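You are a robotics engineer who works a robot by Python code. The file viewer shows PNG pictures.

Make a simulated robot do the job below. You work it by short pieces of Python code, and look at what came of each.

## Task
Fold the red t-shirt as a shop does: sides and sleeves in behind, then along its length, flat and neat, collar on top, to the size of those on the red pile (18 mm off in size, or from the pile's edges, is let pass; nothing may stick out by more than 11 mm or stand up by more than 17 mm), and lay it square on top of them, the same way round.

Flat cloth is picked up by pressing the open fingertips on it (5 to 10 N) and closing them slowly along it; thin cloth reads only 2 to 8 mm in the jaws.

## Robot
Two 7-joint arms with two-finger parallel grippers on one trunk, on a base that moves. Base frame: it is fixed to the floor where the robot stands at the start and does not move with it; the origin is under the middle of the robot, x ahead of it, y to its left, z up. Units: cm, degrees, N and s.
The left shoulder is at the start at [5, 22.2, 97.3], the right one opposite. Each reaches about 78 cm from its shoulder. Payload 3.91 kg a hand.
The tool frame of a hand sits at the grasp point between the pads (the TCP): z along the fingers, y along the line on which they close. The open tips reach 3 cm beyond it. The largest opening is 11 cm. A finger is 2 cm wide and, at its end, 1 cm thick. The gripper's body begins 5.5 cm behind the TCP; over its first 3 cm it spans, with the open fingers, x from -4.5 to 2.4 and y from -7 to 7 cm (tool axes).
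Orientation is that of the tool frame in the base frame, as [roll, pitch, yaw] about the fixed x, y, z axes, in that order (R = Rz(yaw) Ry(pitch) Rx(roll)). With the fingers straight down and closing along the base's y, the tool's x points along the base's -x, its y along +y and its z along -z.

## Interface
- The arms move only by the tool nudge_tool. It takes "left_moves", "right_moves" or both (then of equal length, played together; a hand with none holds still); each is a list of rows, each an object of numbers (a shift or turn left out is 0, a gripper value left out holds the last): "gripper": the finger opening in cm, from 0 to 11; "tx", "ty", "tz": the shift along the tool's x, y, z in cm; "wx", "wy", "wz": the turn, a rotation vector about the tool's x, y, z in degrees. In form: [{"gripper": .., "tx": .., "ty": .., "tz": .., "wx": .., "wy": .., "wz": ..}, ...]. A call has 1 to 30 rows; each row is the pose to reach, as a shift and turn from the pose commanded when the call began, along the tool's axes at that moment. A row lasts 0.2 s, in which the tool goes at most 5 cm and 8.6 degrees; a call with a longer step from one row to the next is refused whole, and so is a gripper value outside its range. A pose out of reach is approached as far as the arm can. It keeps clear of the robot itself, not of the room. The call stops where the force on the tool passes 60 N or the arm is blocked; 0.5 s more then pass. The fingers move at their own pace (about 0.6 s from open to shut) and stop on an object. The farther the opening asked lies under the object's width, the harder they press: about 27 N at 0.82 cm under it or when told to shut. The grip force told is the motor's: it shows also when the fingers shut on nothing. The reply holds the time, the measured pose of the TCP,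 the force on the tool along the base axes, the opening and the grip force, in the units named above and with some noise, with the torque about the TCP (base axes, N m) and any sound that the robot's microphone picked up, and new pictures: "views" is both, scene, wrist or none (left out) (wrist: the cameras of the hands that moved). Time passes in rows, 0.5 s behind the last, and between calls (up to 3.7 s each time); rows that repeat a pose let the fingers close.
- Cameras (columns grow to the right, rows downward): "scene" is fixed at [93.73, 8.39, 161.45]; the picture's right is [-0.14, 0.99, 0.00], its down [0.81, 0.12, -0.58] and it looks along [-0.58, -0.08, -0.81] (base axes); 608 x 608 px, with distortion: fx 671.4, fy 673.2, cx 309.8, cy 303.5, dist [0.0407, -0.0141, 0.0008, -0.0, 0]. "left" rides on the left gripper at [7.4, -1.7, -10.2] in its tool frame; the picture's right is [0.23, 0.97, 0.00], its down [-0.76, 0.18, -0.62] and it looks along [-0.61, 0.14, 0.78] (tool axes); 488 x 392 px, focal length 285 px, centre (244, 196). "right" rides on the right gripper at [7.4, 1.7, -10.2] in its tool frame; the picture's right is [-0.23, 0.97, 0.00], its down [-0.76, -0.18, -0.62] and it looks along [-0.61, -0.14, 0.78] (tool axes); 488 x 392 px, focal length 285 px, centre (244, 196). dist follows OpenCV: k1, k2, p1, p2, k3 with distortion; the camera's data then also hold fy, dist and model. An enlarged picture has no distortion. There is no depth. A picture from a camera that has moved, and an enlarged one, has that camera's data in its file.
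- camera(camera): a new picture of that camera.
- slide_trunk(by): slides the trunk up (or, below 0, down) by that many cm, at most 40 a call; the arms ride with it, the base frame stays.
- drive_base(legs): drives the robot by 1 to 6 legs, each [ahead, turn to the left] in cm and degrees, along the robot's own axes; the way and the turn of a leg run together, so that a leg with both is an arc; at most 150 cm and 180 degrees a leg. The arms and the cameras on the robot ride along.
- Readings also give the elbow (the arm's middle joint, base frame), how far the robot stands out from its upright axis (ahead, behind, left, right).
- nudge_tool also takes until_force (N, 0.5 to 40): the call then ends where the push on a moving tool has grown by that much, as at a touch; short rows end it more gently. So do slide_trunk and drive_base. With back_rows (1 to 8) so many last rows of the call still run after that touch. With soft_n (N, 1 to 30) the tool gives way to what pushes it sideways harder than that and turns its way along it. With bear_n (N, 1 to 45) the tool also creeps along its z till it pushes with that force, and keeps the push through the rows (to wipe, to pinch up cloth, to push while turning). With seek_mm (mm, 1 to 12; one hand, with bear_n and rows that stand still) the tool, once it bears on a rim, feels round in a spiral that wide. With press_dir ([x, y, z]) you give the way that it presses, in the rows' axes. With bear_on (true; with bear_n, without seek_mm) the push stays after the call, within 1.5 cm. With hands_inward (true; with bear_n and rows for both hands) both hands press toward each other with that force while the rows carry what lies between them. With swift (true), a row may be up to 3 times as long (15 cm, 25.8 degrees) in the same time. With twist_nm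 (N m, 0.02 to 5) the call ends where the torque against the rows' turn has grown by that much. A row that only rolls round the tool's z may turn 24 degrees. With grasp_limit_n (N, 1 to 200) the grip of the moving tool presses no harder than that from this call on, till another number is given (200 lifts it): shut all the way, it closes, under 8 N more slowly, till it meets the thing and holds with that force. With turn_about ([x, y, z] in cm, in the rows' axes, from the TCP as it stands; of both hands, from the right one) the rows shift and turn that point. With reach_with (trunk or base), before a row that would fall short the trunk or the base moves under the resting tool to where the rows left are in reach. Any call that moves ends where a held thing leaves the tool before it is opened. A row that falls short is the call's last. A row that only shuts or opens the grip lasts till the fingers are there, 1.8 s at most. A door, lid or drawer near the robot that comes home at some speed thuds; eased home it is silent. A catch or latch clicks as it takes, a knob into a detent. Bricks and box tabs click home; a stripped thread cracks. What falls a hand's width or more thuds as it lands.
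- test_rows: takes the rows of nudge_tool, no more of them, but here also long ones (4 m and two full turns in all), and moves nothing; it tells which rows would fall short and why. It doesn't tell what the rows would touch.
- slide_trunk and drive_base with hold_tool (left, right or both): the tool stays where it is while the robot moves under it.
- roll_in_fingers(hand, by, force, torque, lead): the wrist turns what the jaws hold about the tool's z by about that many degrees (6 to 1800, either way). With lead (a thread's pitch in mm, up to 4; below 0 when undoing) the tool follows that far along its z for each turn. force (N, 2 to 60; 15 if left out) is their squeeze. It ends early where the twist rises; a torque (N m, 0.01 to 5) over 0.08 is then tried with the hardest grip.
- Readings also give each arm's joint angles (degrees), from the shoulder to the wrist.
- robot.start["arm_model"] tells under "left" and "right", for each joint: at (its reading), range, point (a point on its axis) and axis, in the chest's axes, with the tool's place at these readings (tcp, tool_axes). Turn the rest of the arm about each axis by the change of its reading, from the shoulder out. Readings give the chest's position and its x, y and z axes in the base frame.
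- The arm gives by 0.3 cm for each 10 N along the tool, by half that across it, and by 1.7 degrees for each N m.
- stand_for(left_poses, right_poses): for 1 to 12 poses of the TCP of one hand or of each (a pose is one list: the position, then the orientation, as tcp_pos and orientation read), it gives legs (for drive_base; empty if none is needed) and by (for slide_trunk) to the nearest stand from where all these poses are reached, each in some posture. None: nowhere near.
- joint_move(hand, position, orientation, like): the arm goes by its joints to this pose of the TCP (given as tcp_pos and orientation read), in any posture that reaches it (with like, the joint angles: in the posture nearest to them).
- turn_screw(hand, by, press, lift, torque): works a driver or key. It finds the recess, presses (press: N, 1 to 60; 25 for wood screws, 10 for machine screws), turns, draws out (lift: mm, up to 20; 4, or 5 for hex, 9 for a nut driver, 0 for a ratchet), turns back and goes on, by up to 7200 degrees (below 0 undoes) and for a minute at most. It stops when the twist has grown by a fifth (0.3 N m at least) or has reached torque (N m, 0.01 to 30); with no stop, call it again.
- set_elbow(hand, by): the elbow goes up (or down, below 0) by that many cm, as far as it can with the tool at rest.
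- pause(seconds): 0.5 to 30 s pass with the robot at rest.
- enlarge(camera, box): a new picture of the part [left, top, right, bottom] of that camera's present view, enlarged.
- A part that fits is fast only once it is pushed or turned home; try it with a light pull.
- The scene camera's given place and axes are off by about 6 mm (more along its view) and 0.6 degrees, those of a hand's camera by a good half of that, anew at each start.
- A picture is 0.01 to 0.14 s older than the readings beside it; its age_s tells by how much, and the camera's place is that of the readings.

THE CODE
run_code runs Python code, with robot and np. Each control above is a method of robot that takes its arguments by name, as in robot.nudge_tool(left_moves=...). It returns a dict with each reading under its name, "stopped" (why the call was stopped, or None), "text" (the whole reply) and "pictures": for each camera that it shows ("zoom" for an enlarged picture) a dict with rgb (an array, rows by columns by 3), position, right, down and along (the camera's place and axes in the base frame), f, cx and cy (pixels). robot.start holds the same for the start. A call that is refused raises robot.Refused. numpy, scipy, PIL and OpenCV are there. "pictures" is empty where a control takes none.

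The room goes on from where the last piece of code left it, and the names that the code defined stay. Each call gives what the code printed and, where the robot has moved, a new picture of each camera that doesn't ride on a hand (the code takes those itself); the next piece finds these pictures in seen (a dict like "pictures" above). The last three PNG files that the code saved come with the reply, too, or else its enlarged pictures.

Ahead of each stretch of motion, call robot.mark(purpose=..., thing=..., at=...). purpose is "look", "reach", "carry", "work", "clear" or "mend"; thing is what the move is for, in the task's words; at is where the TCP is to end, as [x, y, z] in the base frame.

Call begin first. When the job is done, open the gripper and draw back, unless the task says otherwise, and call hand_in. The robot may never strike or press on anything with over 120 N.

Request:
begin()

```text
The code runs in /workdir/runs/start0.
time: 0.0
left_tcp_pos: [32.11, 11.79, 116.2]
left_orientation: [180.0, 0.0, -179.9]
left_ft_force: [0.0, 0.0, 0.0]
left_wrist_torque: [0.0, 0.0, 0.0]
left_finger_gap: 11.0
left_gripper_force: 0.1
left_joint angles: [162.7, 21.7, -119.3, 78.8, 152.7, -109.3, 50.1]
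left_elbow: [14.3, 31.6, 124.0]
right_tcp_pos: [30.38, -15.55, 114.57]
right_orientation: [179.8, 0.0, -179.9]
right_ft_force: [0.0, 0.0, 0.0]
right_wrist_torque: [0.0, 0.0, 0.0]
right_finger_gap: 11.0
right_gripper_force: 0.1
right_joint angles: [164.3, 30.7, -118.4, 88.3, -29.8, 109.0, -128.3]
right_elbow: [13.1, -35.9, 122.5]
trunk travel left (down, up): [-21.5, 26.8]
robot x, y, heading: [-0.14, -0.42, -0.1]
stands out: [37.0, 29.0, 39.0, 43.0]
chest position: [0.0, -0.0, 97.26]
chest axes: [[1.0, 0.0, 0.0], [0.0, 1.0, 0.0], [0.0, 0.0, 1.0]]
at 0 s; pictures: scene
```

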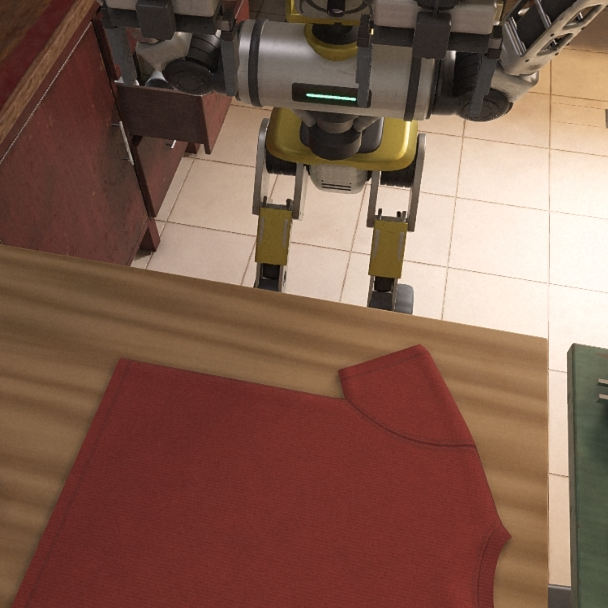

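```python
from PIL import Image
import json
print(robot.start.keys())
print(robot.start['text'])
print(robot.start['arm_model'])
for c in ['left','right','scene']:
    r=robot.camera(camera=c)
    p=r['pictures'][c]
    print(c,{k:v for k,v in p.items() if k!='rgb'})
    Image.fromarray(p['rgb']).save(f'{c}0.png')
```

```text
dict_keys(['stopped', 'text', 'time', 'left_tcp_pos', 'left_orientation', 'left_ft_force', 'left_wrist_torque', 'left_finger_gap', 'left_gripper_force', 'left_joint angles', 'left_elbow', 'right_tcp_pos', 'right_orientation', 'right_ft_force', 'right_wrist_torque', 'right_finger_gap', 'right_gripper_force', 'right_joint angles', 'right_elbow', 'trunk travel left (down, up)', 'robot x, y, heading', 'stands out', 'chest position', 'chest axes', 'pictures', 'arm_model'])
time: 0.0
left_tcp_pos: [32.11, 11.79, 116.2]
left_orientation: [180.0, 0.0, -179.9]
left_ft_force: [0.0, 0.0, 0.0]
left_wrist_torque: [0.0, 0.0, 0.0]
left_finger_gap: 11.0
left_gripper_force: 0.1
left_joint angles: [162.7, 21.7, -119.3, 78.8, 152.7, -109.3, 50.1]
left_elbow: [14.3, 31.6, 124.0]
right_tcp_pos: [30.38, -15.55, 114.57]
right_orientation: [179.8, 0.0, -179.9]
right_ft_force: [0.0, 0.0, 0.0]
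right_wrist_torque: [0.0, 0.0, 0.0]
right_finger_gap: 11.0
right_gripper_force: 0.1
right_joint angles: [164.3, 30.7, -118.4, 88.3, -29.8, 109.0, -128.3]
right_elbow: [13.1, -35.9, 122.5]
trunk travel left (down, up): [-21.5, 26.8]
robot x, y, heading: [-0.14, -0.42, -0.1]
stands out: [37.0, 29.0, 39.0, 43.0]
chest position: [0.0, -0.0, 97.26]
chest axes: [[1.0, 0.0, 0.0], [0.0, 1.0, 0.0], [0.0, 0.0, 1.0]]
{'left': {'at': [162.75, 21.66, -119.31, 78.84, 152.75, -109.32, 50.14], 'range': [[-66.0, 170.0], [-23.0, 147.0], [-147.0, 147.0], [2.0, 144.0], [-164.0, 164.0], [-115.0, 115.0], [-172.0, 172.0]], 'point': [[5.0, 15.78, 0.0], [5.0, 22.22, 0.0], [7.46, 25.52, 7.92], [14.33, 31.59, 26.74], [20.23, 25.95, 31.47], [32.1, 11.78, 37.94], [32.1, 11.78, 32.44]], 'axis': [[0.0, -1.0, 0.0], [-0.955, 0.0, 0.2966], [-0.2757, -0.369, -0.8876], [0.7792, 0.455, -0.4312], [-0.6056, 0.7237, -0.3308], [-0.7666, -0.6421, -0.0011], [-0.0009, -0.0007, 1.0]], 'slides': [False, False, False, False, False, False, False], 'tcp': [32.11, 11.79, 18.94], 'tool_axes': [[-1.0, -0.0014, -0.0009], [-0.0014, 1.0, 0.0007], [0.0009, 0.0007, -1.0]]}, 'right': {'at': [164.28, 30.72, -118.37, 88.33, -29.79, 108.98, -128.34], 'range': [[-66.0, 170.0], [-23.0, 147.0], [-147.0, 147.0], [2.0, 144.0], [-164.0, 164.0], [-115.0, 115.0], [-172.0, 172.0]], 'point': [[5.0, -15.78, 0.0], [5.0, -22.22, 0.0], [7.08, -26.78, 7.39], [13.09, -35.91, 25.24], [18.92, -30.15, 29.9], [30.39, -15.63, 36.32], [30.38, -15.61, 30.82]], 'axis': [[0.0, -1.0, 0.0], [0.9626, 0.0, -0.2709], [0.2329, -0.5108, 0.8276], [-0.7813, 0.4084, 0.472], [0.5856, 0.7413, 0.328], [-0.7853, 0.6191, 0.0029], [-0.0005, 0.0041, -1.0]], 'slides': [False, False, False, False, False, False, False], 'tcp': [30.38, -15.55, 17.32], 'tool_axes': [[-1.0, -0.0015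, 0.0005], [-0.0015, 1.0, 0.0041], [-0.0005, 0.0041, -1.0]]}}
left {'position': array([ 24.67,  10.06, 126.42]), 'right': array([-2.281e-01,  9.736e-01,  6.000e-04]), 'down': array([0.7609, 0.1778, 0.624 ]), 'along': array([ 0.6075,  0.1428, -0.7814]), 'f': 285.2, 'cx': 244.0, 'cy': 196.0, 'age_s': 0.035}
right {'position': array([ 22.98, -14.01, 124.7 ]), 'right': array([0.2263, 0.9741, 0.0039]), 'down': array([ 0.7622, -0.1795,  0.622 ]), 'along': array([ 0.6066, -0.1378, -0.7829]), 'f': 285.2, 'cx': 244.0, 'cy': 196.0, 'age_s': 0.046}
scene {'position': array([ 93.73,   8.39, 161.45]), 'right': array([-0.1424,  0.9898,  0.    ]), 'down': array([ 0.8055,  0.1159, -0.5812]), 'along': array([-0.5753, -0.0827, -0.8138]), 'f': 671.4, 'cx': 309.8, 'cy': 303.5, 'fy': 673.2, 'dist': array([ 0.0407, -0.0141,  0.0008, -0.    ,  0.    ]), 'model': 'radial', 'age_s': 0.091}
at 0 s; pictures: left0.png, right0.png, scene0.png
```

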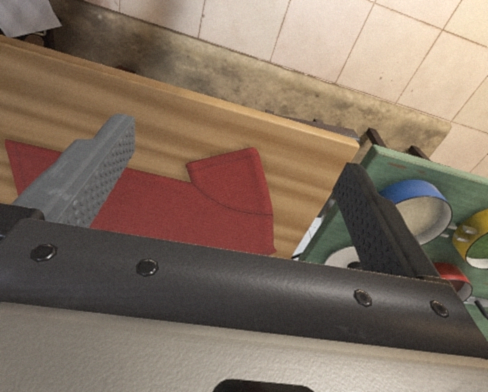

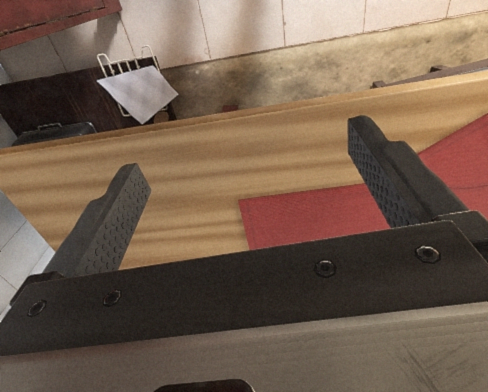

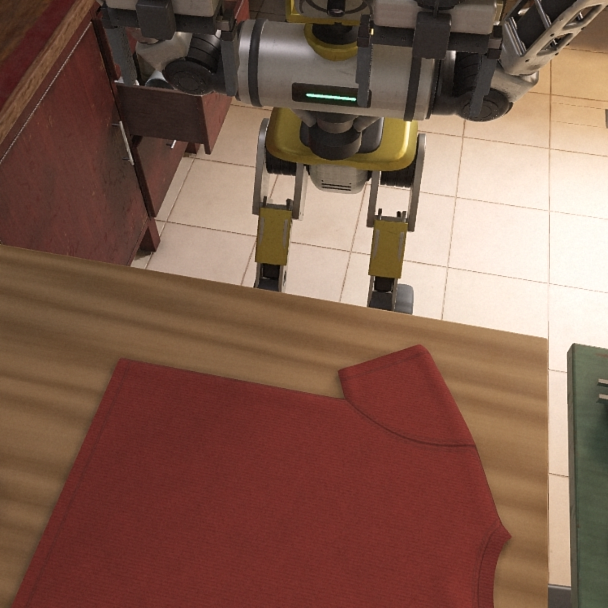

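```python
import cv2
from scipy.spatial.transform import Rotation as Rot
P0={c:robot.camera(camera=c)['pictures'][c] for c in ['left','right','scene']}
def ray(p,uv):
    u,v=uv
    fx=p['f']; fy=p.get('fy',fx)
    if 'dist' in p and p['dist'] is not None:
        K=np.array([[fx,0,p['cx']],[0,fy,p['cy']],[0,0,1]])
        x,y=cv2.undistortPoints(np.array([[[u,v]]],float),K,np.array(p['dist'],float))[0,0]
    else:
        x=(u-p['cx'])/fx; y=(v-p['cy'])/fy
    d=np.array(p['along'])+x*np.array(p['right'])+y*np.array(p['down'])
    return np.array(p['position'],float),d/np.linalg.norm(d)
def onz(p,uv,z):
    o,d=ray(p,uv); return o+d*(z-o[2])/d[2]
def tri(obs):
    A=np.zeros((3,3));b=np.zeros(3);R=[]
    for p,uv in obs:
        o,d=ray(p,uv);M=np.eye(3)-np.outer(d,d);A+=M;b+=M@o;R.append((o,M))
    x=np.linalg.solve(A,b)
    return x.round(2),[round(float(np.linalg.norm(M@(x-o))),2) for o,M in R]
def proj(p,X):
    X=np.asarray(X,float);d=X-np.array(p['position'])
    z=d@np.array(p['along']);x=d@np.array(p['right'])/z;y=d@np.array(p['down'])/z
    if 'dist' in p and p['dist'] is not None:
        k1,k2,p1,p2,k3=p['dist'];r2=x*x+y*y;s=1+k1*r2+k2*r2**2+k3*r2**3
        x,y=x*s+2*p1*x*y+p2*(r2+2*x*x),y*s+p1*(r2+2*y*y)+2*p2*x*y
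    return np.stack([p['f']*x+p['cx'],p.get('fy',p['f'])*y+p['cy']],-1),z
S,L,R_=P0['scene'],P0['left'],P0['right']
print(tri([(S,(339,370)),(L,(187,163))]))
print(tri([(S,(422,345)),(L,(256,147))]))
print(tri([(S,(121,359)),(L,(5,140)),(R_,(239,199))]))
print(tri([(L,(5,140)),(R_,(239,199))]))
print(tri([(S,(547,338)),(L,(360,141))]))
print(tri([(S,(510,538)),(L,(276,253))]))
```

```text
(array([50.81,  6.34, 86.92]), [0.37, 0.37])
(array([45.45, 16.57, 86.88]), [0.31, 0.31])
(array([ 53.17, -21.67,  86.53]), [0.42, 0.48, 0.14])
(array([ 53.96, -21.95,  85.45]), [0.09, 0.09])
(array([41.27, 32.77, 85.76]), [0.04, 0.04])
(array([68.75, 27.04, 86.94]), [0.29, 0.29])
at 0 s; pictures: none, as the robot has not moved
```

```python
from PIL import ImageDraw
def ortho(p,z,xr,yr,res=8,grid=5):
    # picture: up = +x, left = +y
    xs=np.arange(xr[1],xr[0],-1/res); ys=np.arange(yr[1],yr[0],-1/res)
    X,Y=np.meshgrid(xs,ys,indexing='ij')
    uv,d=proj(p,np.stack([X,Y,np.full_like(X,z)],-1))
    uv[d<=0]=-1
    im=cv2.remap(p['rgb'],uv[...,0].astype(np.float32),uv[...,1].astype(np.float32),cv2.INTER_CUBIC)
    return im
def gridim(im,xr,yr,res,grid=5):
    I=Image.fromarray(im).convert('RGBA');O=Image.new('RGBA',I.size,(0,0,0,0));D=ImageDraw.Draw(O)
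    for x in range(int(np.ceil(xr[0]/grid))*grid,int(xr[1])+1,grid):
        r=(xr[1]-x)*res;D.line([(0,r),(I.size[0],r)],fill=(255,255,255,70));D.text((2,r-11),str(x),fill=(255,255,0,255))
    for y in range(int(np.ceil(yr[0]/grid))*grid,int(yr[1])+1,grid):
        c=(yr[1]-y)*res;D.line([(c,0),(c,I.size[1])],fill=(255,255,255,70));D.text((c+2,2),str(y),fill=(0,255,255,255))
    return Image.alpha_composite(I,O).convert('RGB')
def show(p,z,xr,yr,res=8,name='o.png',grid=5):
    gridim(ortho(p,z,xr,yr,res),xr,yr,res,grid).save(name)
show(S,86.5,(30,90),(-60,50),9,'o1.png')
show(R_,86.3,(30,90),(-90,20),9,'o2.png')
show(L,86.3,(30,90),(-40,70),9,'o3.png')
```

```text
at 0 s; pictures: o1.png, o2.png, o3.png
```

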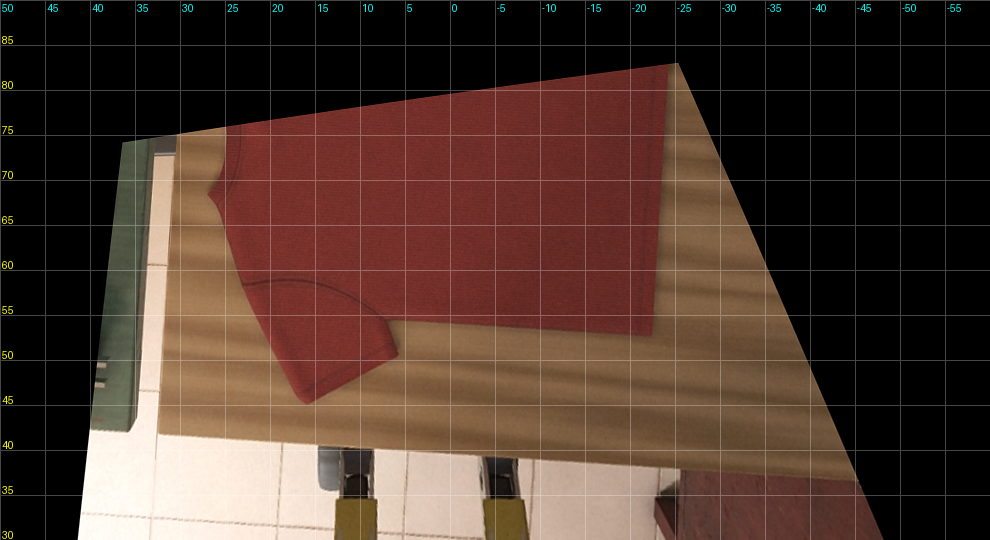

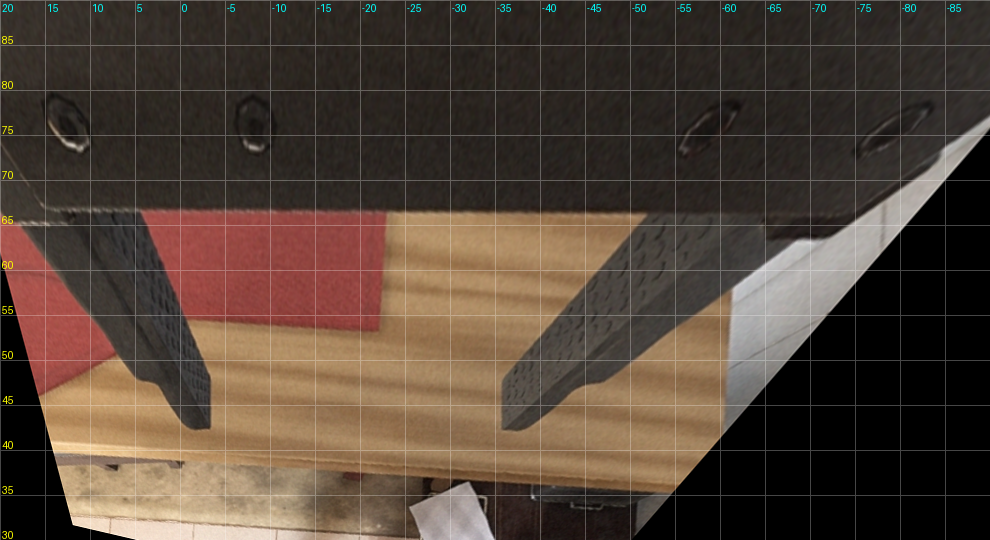

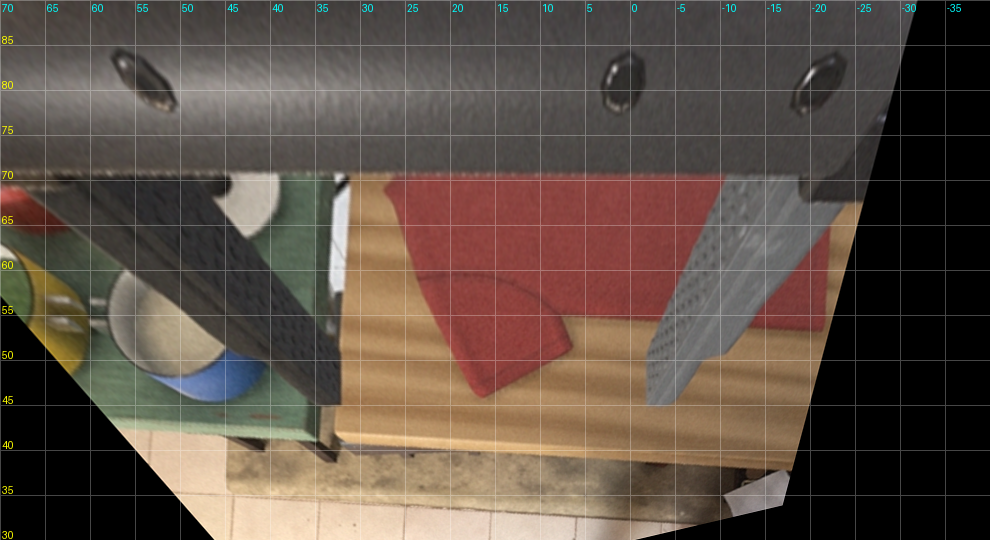

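```python
def Rof(o): return Rot.from_euler('xyz',o,degrees=True)
def eul(R): return R.as_euler('xyz',degrees=True)
RD=Rot.from_matrix([[-1,0,0],[0,1,0],[0,0,-1]])
def ori(yaw=0,pitch=0,roll=0):
    # fingers down, tipped ahead by pitch, (roll about own ahead axis), then yawed about base z
    return Rot.from_euler('z',yaw,degrees=True)*Rot.from_euler('y',-pitch,degrees=True)*Rot.from_euler('x',roll,degrees=True)*RD
cmd={}
last=robot.start
def sync(r,hands=('left','right')):
    for h in hands: cmd[h]=(np.array(r[h+'_tcp_pos'],float),Rof(r[h+'_orientation']))
sync(robot.start)
grip={'left':11.,'right':11.}
def mkrows(h,poses):
    p0,R0=cmd[h];rows=[]
    for p,R,g in poses:
        t=R0.inv().apply(np.array(p)-p0);w=np.degrees((R0.inv()*R).as_rotvec())
        d=dict(tx=float(t[0]),ty=float(t[1]),tz=float(t[2]),wx=float(w[0]),wy=float(w[1]),wz=float(w[2]))
        if g is not None: d['gripper']=float(g)
        rows.append(d)
    return rows
def slerp(R0,R1,s): return R0*Rot.from_rotvec((R0.inv()*R1).as_rotvec()*s)
def ease(n):
    t=np.arange(1,n+1)/n
    return 0.5*t+0.5*(0.5-0.5*np.cos(np.pi*t))
def line(h,p,R,n,g=None,start=None):
    p0,R0=start or cmd[h]
    return [(p0+(np.array(p)-p0)*s,slerp(R0,R,s),g) for s in ease(n)]
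def brief(r):
    print('t',r['time'],'stopped',r['stopped'])
    for h in ('left','right'):
        print(h,r[h+'_tcp_pos'],r[h+'_orientation'],'F',r[h+'_ft_force'],'gap',r[h+'_finger_gap'],'gf',r[h+'_gripper_force'],'J',r[h+'_joint angles'],'el',r[h+'_elbow'])
    print('base',r['robot x, y, heading'],'chest',r['chest position'],r['trunk travel left (down, up)'],'out',r['stands out'])
def go(L=None,R=None,test=False,**kw):
    global last
    a={}
    if L: a['left_moves']=mkrows('left',L)
    if R: a['right_moves']=mkrows('right',R)
    if test:
        r=robot.test_rows(**a);print(r['text']);return r
    r=robot.nudge_tool(**a,**kw);last=r
    for h,ps in (('left',L),('right',R)):
        if ps:
            cmd[h]=(np.array(ps[-1][0],float),ps[-1][1])
            for q in ps:
                if q[2] is not None: grip[h]=q[2]
            if r['stopped'] or 'until_force' in kw or 'bear_n' in kw: sync(r,[h])
    brief(r);return r
Lp=line('left',[42,12,127],ori(0,18),7);Rp=line('right',[42,-28,127],ori(0,18),7)
go(Lp,Rp,test=True)
```

```text
right hand would fall short: row 7 (row 7: joint 6, 7 at its end (1 is at the shoulder); short by 0.6 cm and 0.0 degrees; another posture of the arm reaches the last pose; with reach_with the robot looks for a place from which the rows are in reach)
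at 0 s; pictures: scene
```

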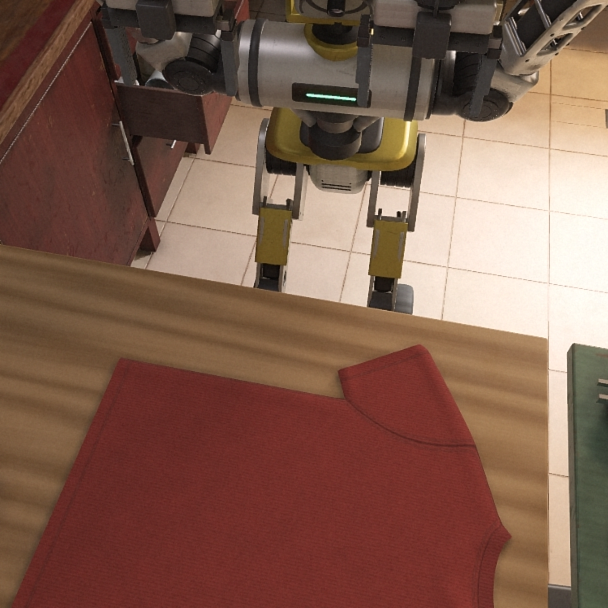

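```python
AM=robot.start['arm_model']
def fk(h,q,full=False):
    m=AM[h];T=np.eye(4);pts=[];axs=[]
    for i in range(7):
        a=np.array(m['axis'][i]);a=a/np.linalg.norm(a);p=np.array(m['point'][i])
        pts.append(T[:3,:3]@p+T[:3,3]);axs.append(T[:3,:3]@a)
        Rm=Rot.from_rotvec(a*np.radians(q[i]-m['at'][i])).as_matrix()
        A=np.eye(4);A[:3,:3]=Rm;A[:3,3]=p-Rm@p;T=T@A
    tcp=T[:3,:3]@np.array(m['tcp'])+T[:3,3]
    Rt=T[:3,:3]@np.array(m['tool_axes']).T
    if full: return tcp,Rt,np.array(pts),np.array(axs)
    return tcp,Rt
for h in ('left','right'): print(fk(h,AM[h]['at']))
for z,pit,x in [(118,25,44),(120,25,45),(122,25,45)]:
    go(line('left',[x,12,z],ori(0,pit),7),line('right',[x,-24,z],ori(0,pit),7),test=True)
```

```text
(array([32.11, 11.79, 18.94]), array([[-1.0e+00, -1.4e-03,  9.0e-04],
       [-1.4e-03,  1.0e+00,  7.0e-04],
       [-9.0e-04,  7.0e-04, -1.0e+00]]))
(array([ 30.38, -15.55,  17.32]), array([[-1.0e+00, -1.5e-03, -5.0e-04],
       [-1.5e-03,  1.0e+00,  4.1e-03],
       [ 5.0e-04,  4.1e-03, -1.0e+00]]))
every row is in reach
every row is in reach
every row is in reach
at 0 s; pictures: scene
```

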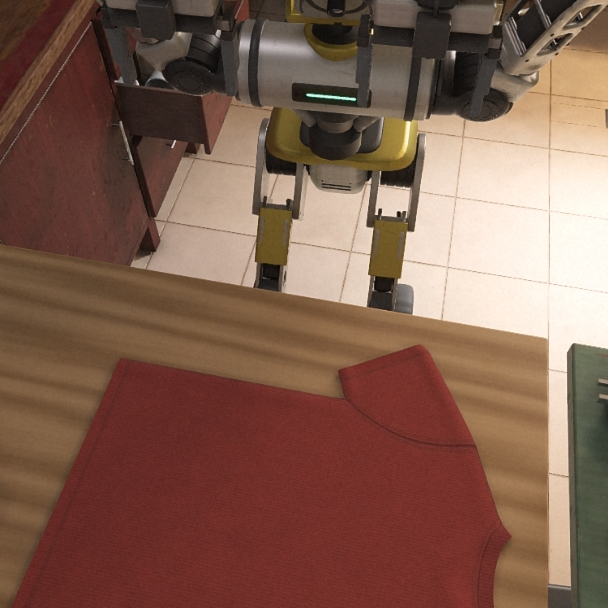

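```python
robot.mark(purpose='look',thing='red pile and red t-shirt',at=[45,-24,122])
r=go(line('left',[45,12,122],ori(0,25),7),line('right',[45,-24,122],ori(0,25),7),views='wrist')
P1=r['pictures']
for c in ('left','right'): Image.fromarray(P1[c]['rgb']).resize((976,784),Image.LANCZOS).save(c+'1.png')
```

```text
t 1.9 stopped None
left [45.0, 12.01, 122.0] [-179.9, 25.2, -179.9] F [0.3, 0.7, -0.1] gap 11.0 gf 0.2 J [153.0, 14.4, -112.4, 55.5, 126.4, -101.7, 37.7] el [19.0, 27.8, 123.0]
right [45.06, -24.02, 122.03] [179.9, 24.8, -179.9] F [-1.8, 0.3, -0.6] gap 11.0 gf 0.1 J [154.9, 28.6, -115.8, 59.1, -57.9, 103.9, -153.6] el [17.3, -34.9, 121.3]
base [-0.14, -0.42, -0.1] chest [0.0, 0.01, 97.24] [-21.5, 26.8] out [47.0, 29.0, 35.0, 42.0]
at 2 s; pictures: scene, left1.png, right1.png
```

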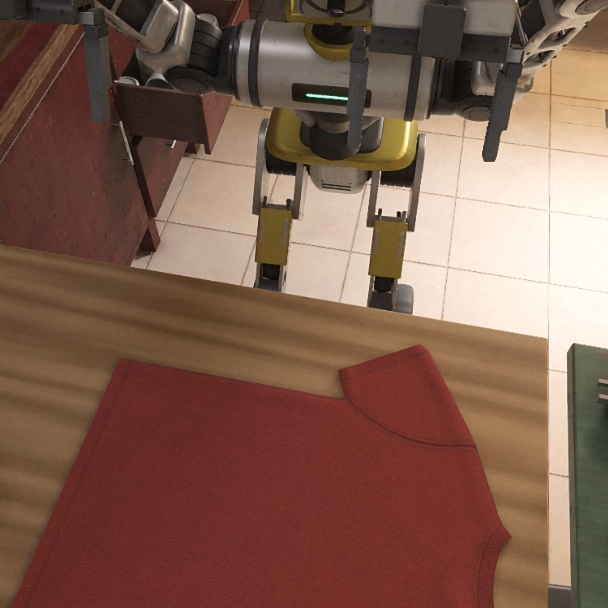

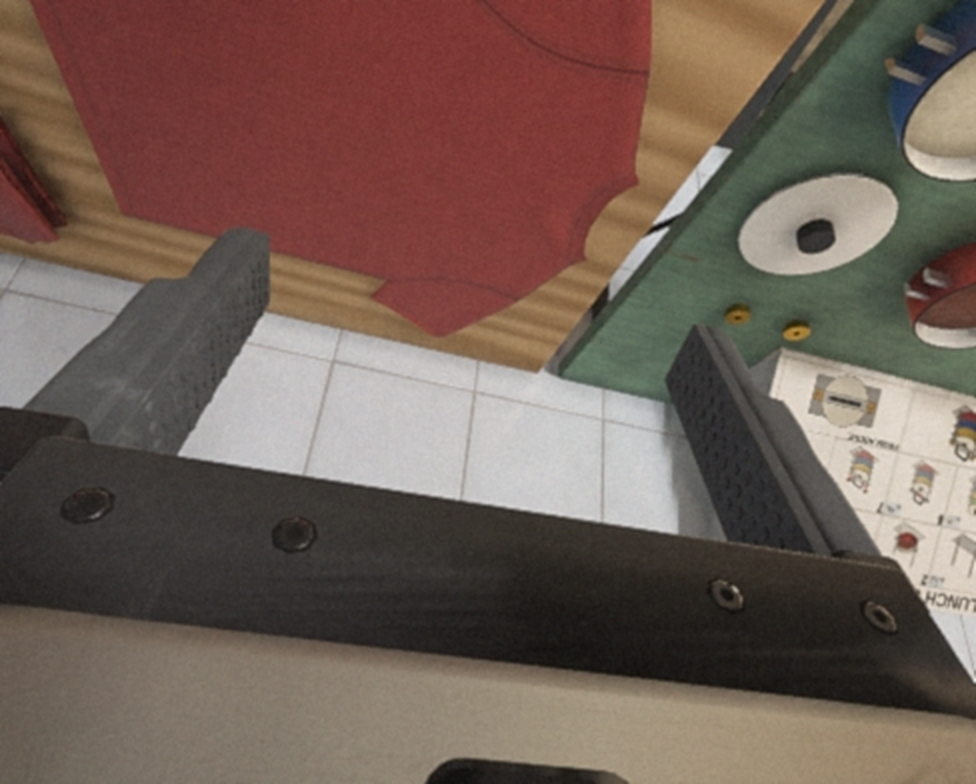

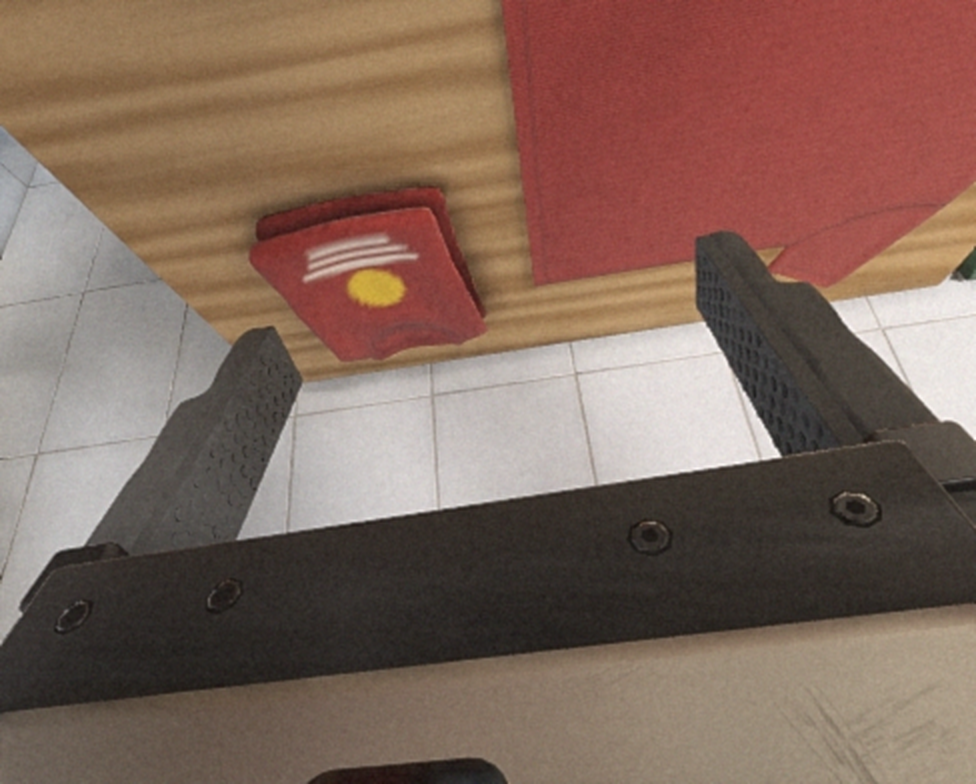

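```python
z=robot.enlarge(camera='right',box=[110,75,260,195]);Z1=z['pictures']['zoom'];print({k:v for k,v in Z1.items() if k!='rgb'},Z1['rgb'].shape)
Image.fromarray(Z1['rgb']).save('z1.png')
show(P1['right'],86.3,(50,120),(-75,35),9,'o2.png')
show(P1['left'],86.3,(50,120),(-55,55),9,'o3.png')
```

```text
{'position': array([ 34.05, -22.48, 128.12]), 'right': array([0.2034, 0.9742, 0.0973]), 'down': array([ 0.43  , -0.1781,  0.8851]), 'along': array([ 0.8796, -0.1383, -0.4551]), 'f': 927.8, 'cx': 435.9, 'cy': 394.5, 'age_s': 0.039} (392, 488, 3)
at 2 s; pictures: z1.png, o2.png, o3.png
```

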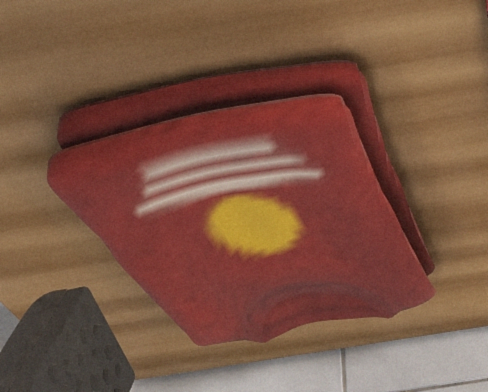

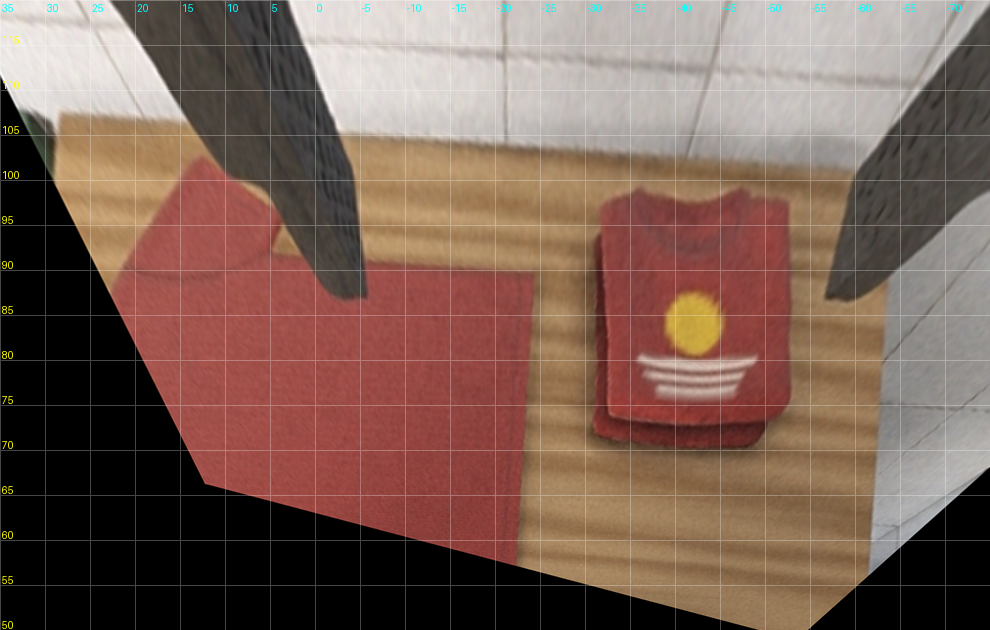

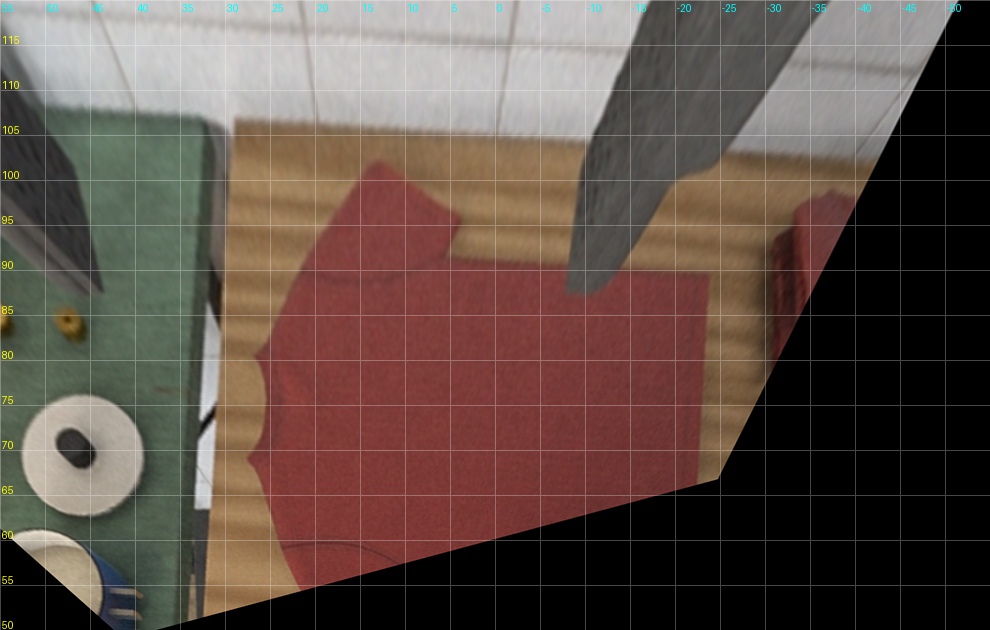

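```python
import time
z=robot.enlarge(camera='scene',box=[220,20,480,330]);Image.fromarray(z['pictures']['zoom']['rgb']).resize((900,1073) if False else tuple(int(1.6*s) for s in z['pictures']['zoom']['rgb'].shape[1::-1]),Image.LANCZOS).save('z1.png')
for x in (70,75,80,85,90,95,100):
    for pit in (0,30):
        e=list(eul(ori(0,pit)))
        try:
            r=robot.stand_for(left_poses=[[x,15,89.3]+e],right_poses=[[x-5,-22,89.3]+e])
            print(x,pit,{k:v for k,v in r.items() if k in('legs','by')},r['text'][:200])
        except Exception as ex: print(x,pit,ex)
Image.fromarray(P0['left']['rgb'][:200]).resize((1464,600),Image.LANCZOS).save('a.png')
Image.fromarray(P0['right']['rgb'][:200]).resize((1464,600),Image.LANCZOS).save('b.png')
```

```text
70 0 {'legs': [[22.5, 0.0]], 'by': 0.0} legs: [[22.5, 0.0]]
by: 0.0
70 30 {'legs': [[15.0, 0.0]], 'by': 0.0} legs: [[15.0, 0.0]]
by: 0.0
75 0 {'legs': [[0.0, -18.4], [23.72, 0.0], [0.0, 18.4]], 'by': 10.0} legs: [[0.0, -18.4], [23.72, 0.0], [0.0, 18.4]]
by: 10.0
75 30 {'legs': [[15.0, 0.0]], 'by': 0.0} legs: [[15.0, 0.0]]
by: 0.0
80 0 {'legs': [[22.5, 0.0]], 'by': 10.0} legs: [[22.5, 0.0]]
by: 10.0
80 30 {'legs': [[22.5, 0.0]], 'by': 0.0} legs: [[22.5, 0.0]]
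by: 0.0
85 0 {'legs': None, 'by': None} legs: None
by: None
85 30 {'legs': [[0.0, -18.4], [23.72, 0.0], [0.0, 18.4]], 'by': 10.0} legs: [[0.0, -18.4], [23.72, 0.0], [0.0, 18.4]]
by: 10.0
90 0 {'legs': None, 'by': None} legs: None
by: None
90 30 {'legs': [[22.5, 0.0]], 'by': 10.0} legs: [[22.5, 0.0]]
by: 10.0
95 0 {'legs': None, 'by': None} legs: None
by: None
95 30 {'legs': None, 'by': None} legs: None
by: None
100 0 {'legs': None, 'by': None} legs: None
by: None
100 30 {'legs': None, 'by': None} legs: None
by: None
at 2 s; pictures: scene, z1.png, a.png, b.png
```

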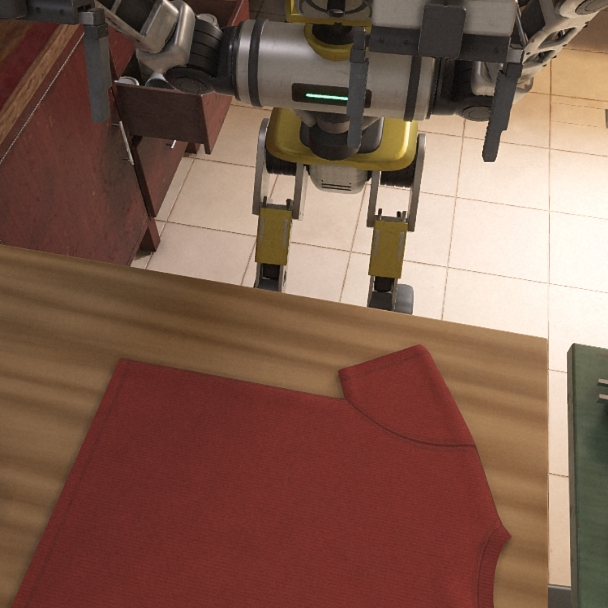

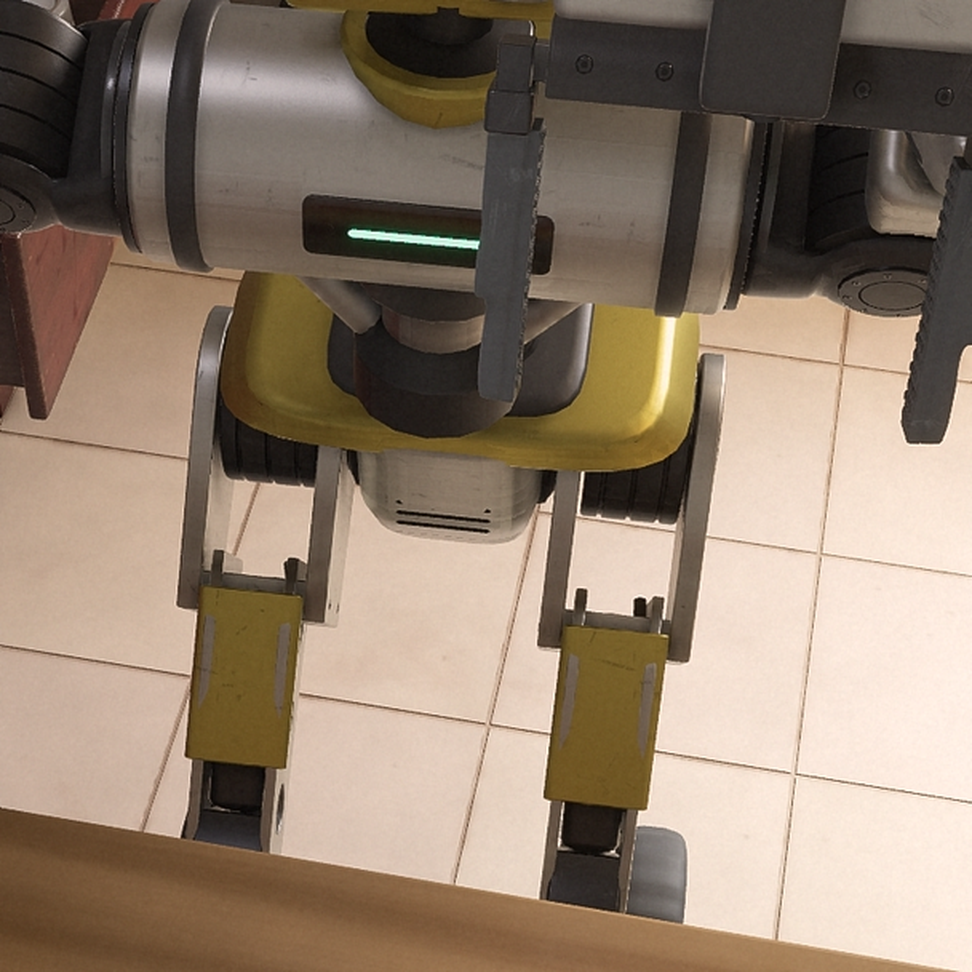

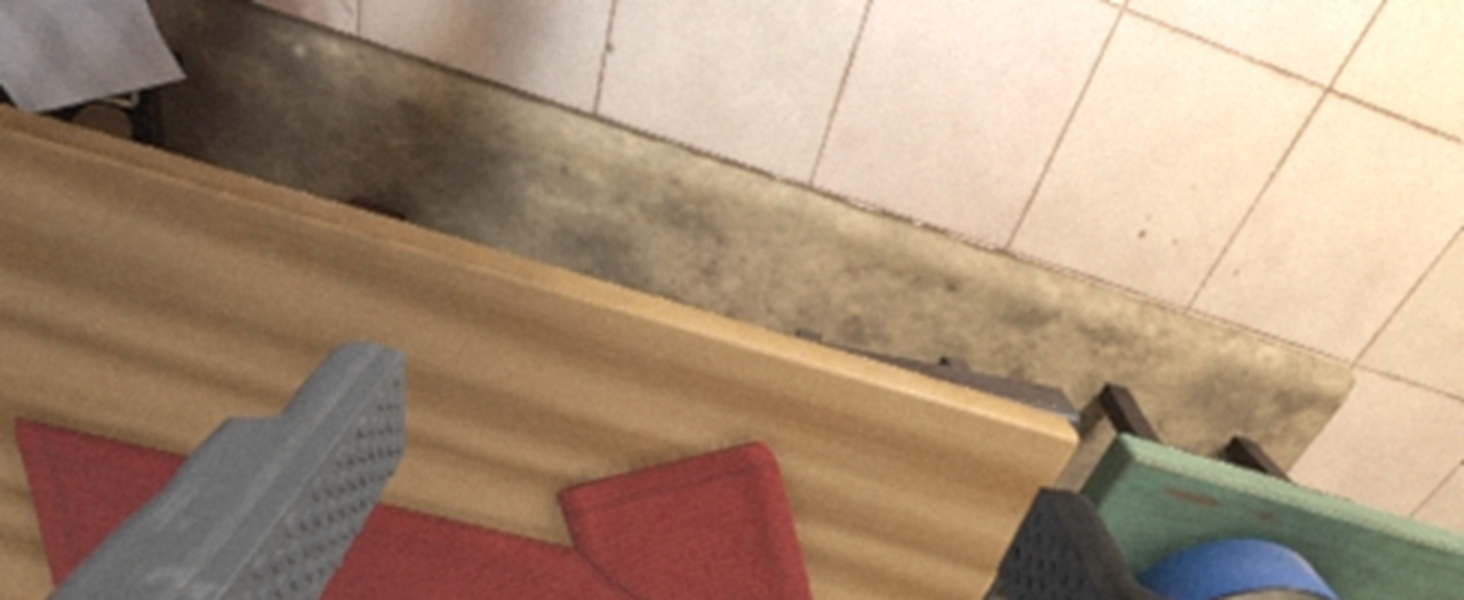

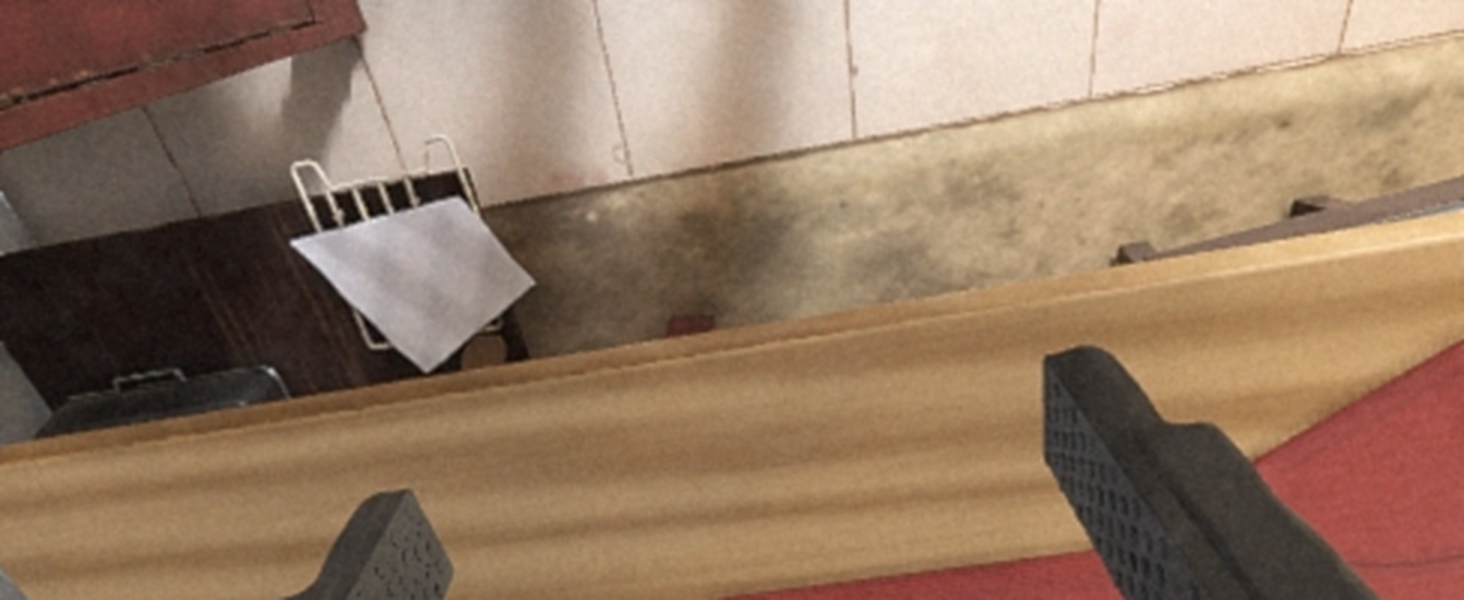

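```python
L0,R0=P0['left'],P0['right']
print('paper',tri([(L0,(185/3,78/3)),(R0,(535/3,283/3))]),tri([(L0,(25/3,110/3)),(R0,(428/3,373/3))]))
print('round',tri([(L0,(103/3,122/3)),(R0,(483/3,350/3))]))
print('red',tri([(L0,(375/3,205/3)),(R0,(690/3,322/3))]))
print('matcorner',onz(L0,(1352/3,372/3),0),onz(R0,(480/3,208/3),0))
print('tile',tri([(L0,(597/3,112/3)),(R0,(856/3,137/3))]))
print('leg',tri([(L0,(945/3,360/3)),(R0,(1305/3,203/3))]),tri([(L0,(805/3,332/3)),(R0,(1135/3,248/3))]))
for zz in (0,20,40,60): print(zz,'dark table corner',onz(R0,(470/3,168/3),zz).round(1),onz(R0,(0,257/3),zz).round(1),'cab',onz(R0,(366/3,32/3),zz).round(1))
e=list(eul(ori(0,0)))
for p in ([0,110,110],[0,130,110],[-90,60,110],[30,120,110]):
    print(p,robot.stand_for(left_poses=[p+e])['text'])
for x in (80,82,83,84):
    print(x,robot.stand_for(left_poses=[[x,20,89.3]+e])['text'].replace('\n',' '))
for x,y in ((75,-32),(80,-32),(75,-50),(80,-50),(80,-41),(82,-41)):
    print(x,y,robot.stand_for(right_poses=[[x,y,93]+e])['text'].replace('\n',' '))
for x in (72,76,80,85,90,94):
  for pit in (0,30,50,70):
    e=list(eul(ori(0,pit)))
    print('both',x,pit,robot.stand_for(left_poses=[[x,-33,93]+e],right_poses=[[x,-49,93]+e])['text'].replace('\n',' '))
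```

```text
paper (array([ 53.72, -46.5 ,  15.04]), [0.1, 0.1]) (array([ 61.59, -65.04,  15.07]), [0.38, 0.38])
round (array([ 60.68, -56.67,  14.7 ]), [0.08, 0.08])
red (array([ 67.54, -30.23,   2.12]), [0.43, 0.43])
matcorner [ 58.36203296 118.28462768   0.        ] [ 46.66982095 -54.58251267   0.        ]
tile (array([50.31, -2.64, -3.94]), [0.2, 0.2])
leg (array([69.85, 53.62,  4.24]), [0.29, 0.29]) (array([70.36, 31.71,  4.87]), [0.41, 0.41])
0 dark table corner [ 41.7 -53.8   0. ] [  37.3 -123.5    0. ] cab [ 24.5 -59.9   0. ]
20 dark table corner [ 38.7 -47.5  20. ] [  35. -106.   20.] cab [ 24.3 -52.6  20. ]
40 dark table corner [ 35.7 -41.1  40. ] [ 32.7 -88.4  40. ] cab [ 24.  -45.2  40. ]
60 dark table corner [ 32.7 -34.7  60. ] [ 30.4 -70.8  60. ] cab [ 23.8 -37.8  60. ]
[0, 110, 110] legs: [[0.0, -90.0], [-45.0, 0.0], [0.0, 90.0]]
by: 20.0
[0, 130, 110] legs: [[0.0, -90.0], [-67.5, 0.0], [0.0, 90.0]]
by: 10.0
[-90, 60, 110] legs: [[0.0, -23.2], [-57.12, 0.0], [0.0, 23.2]]
by: 20.0
[30, 120, 110] legs: [[0.0, 82.9], [60.47, 0.0], [0.0, -82.9]]
by: 10.0
80 legs: [[22.5, 0.0], [0.0, -15.0]] by: 10.0
82 legs: [[22.5, 0.0], [0.0, -30.0]] by: 0.0
83 legs: [[22.5, 0.0], [0.0, -30.0]] by: 0.0
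84 legs: [[22.5, 0.0], [0.0, -30.0]] by: 0.0
75 -32 legs: [[22.5, 0.0], [0.0, 15.0]] by: 0.0
80 -32 legs: [[0.0, -18.4], [23.72, 0.0], [0.0, 33.4]] by: 10.0
75 -50 legs: [[0.0, -18.4], [23.72, 0.0], [0.0, 33.4]] by: 10.0
80 -50 legs: [[0.0, -18.4], [23.72, 0.0], [0.0, 48.4]] by: 0.0
80 -41 legs: [[0.0, -18.4], [23.72, 0.0], [0.0, 48.4]] by: 0.0
82 -41 legs: [[0.0, -18.4], [23.72, 0.0], [0.0, 48.4]] by: 0.0
both 72 0 legs: None by: None
both 72 30 legs: [[0.0, -18.4], [23.72, 0.0], [0.0, 3.4]] by: 10.0
both 72 50 legs: [[0.0, -18.4], [23.72, 0.0], [0.0, -11.6]] by: 0.0
both 72 70 legs: [[0.0, -45.0], [21.21, 0.0], [0.0, 30.0]] by: 0.0
both 76 0 legs: None by: None
both 76 30 legs: None by: None
both 76 50 legs: [[0.0, -18.4], [23.72, 0.0], [0.0, -11.6]] by: 0.0
both 76 70 legs: [[0.0, -18.4], [23.72, 0.0], [0.0, -11.6]] by: 0.0
both 80 0 legs: None by: None
both 80 30 legs: None by: None
both 80 50 legs: [[0.0, -18.4], [23.72, 0.0], [0.0, -11.6]] by: 0.0
both 80 70 legs: [[0.0, -18.4], [23.72, 0.0], [0.0, -11.6]] by: 0.0
both 85 0 legs: None by: None
both 85 30 legs: None by: None
both 85 50 legs: None by: None
both 85 70 legs: [[0.0, -18.4], [23.72, 0.0], [0.0, -11.6]] by: 0.0
both 90 0 legs: None by: None
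both 90 30 legs: None by: None
both 90 50 legs: None by: None
both 90 70 legs: None by: None
both 94 0 legs: None by: None
both 94 30 legs: None by: None
both 94 50 legs: None by: None
both 94 70 legs: None by: None
at 2 s; pictures: scene
```

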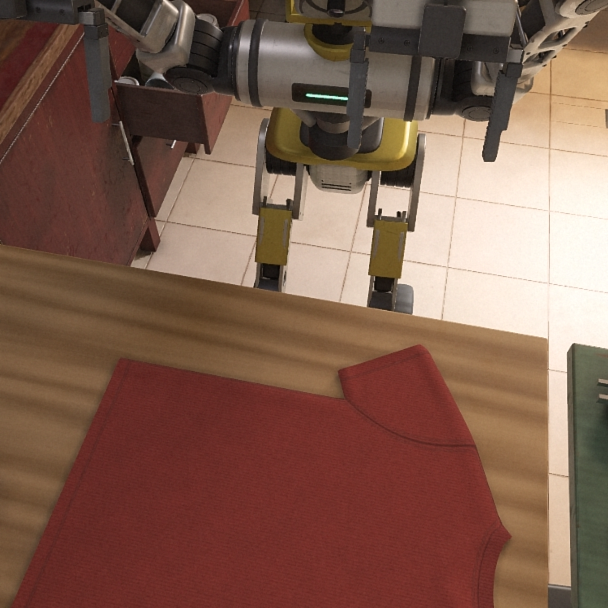

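```python
def zoom(cam,box,name,k=1.5):
    p=robot.enlarge(camera=cam,box=box)['pictures']['zoom']
    im=Image.fromarray(p['rgb']);im.resize((int(im.size[0]*k),int(im.size[1]*k)),Image.LANCZOS).save(name);return p
Zs1=zoom('scene',[320,320,560,560],'a.png')
Zs2=zoom('scene',[80,320,200,440],'b.png')
Zs3=zoom('scene',[460,490,578,608],'c.png')
```

```text
at 2 s; pictures: a.png, b.png, c.png
```

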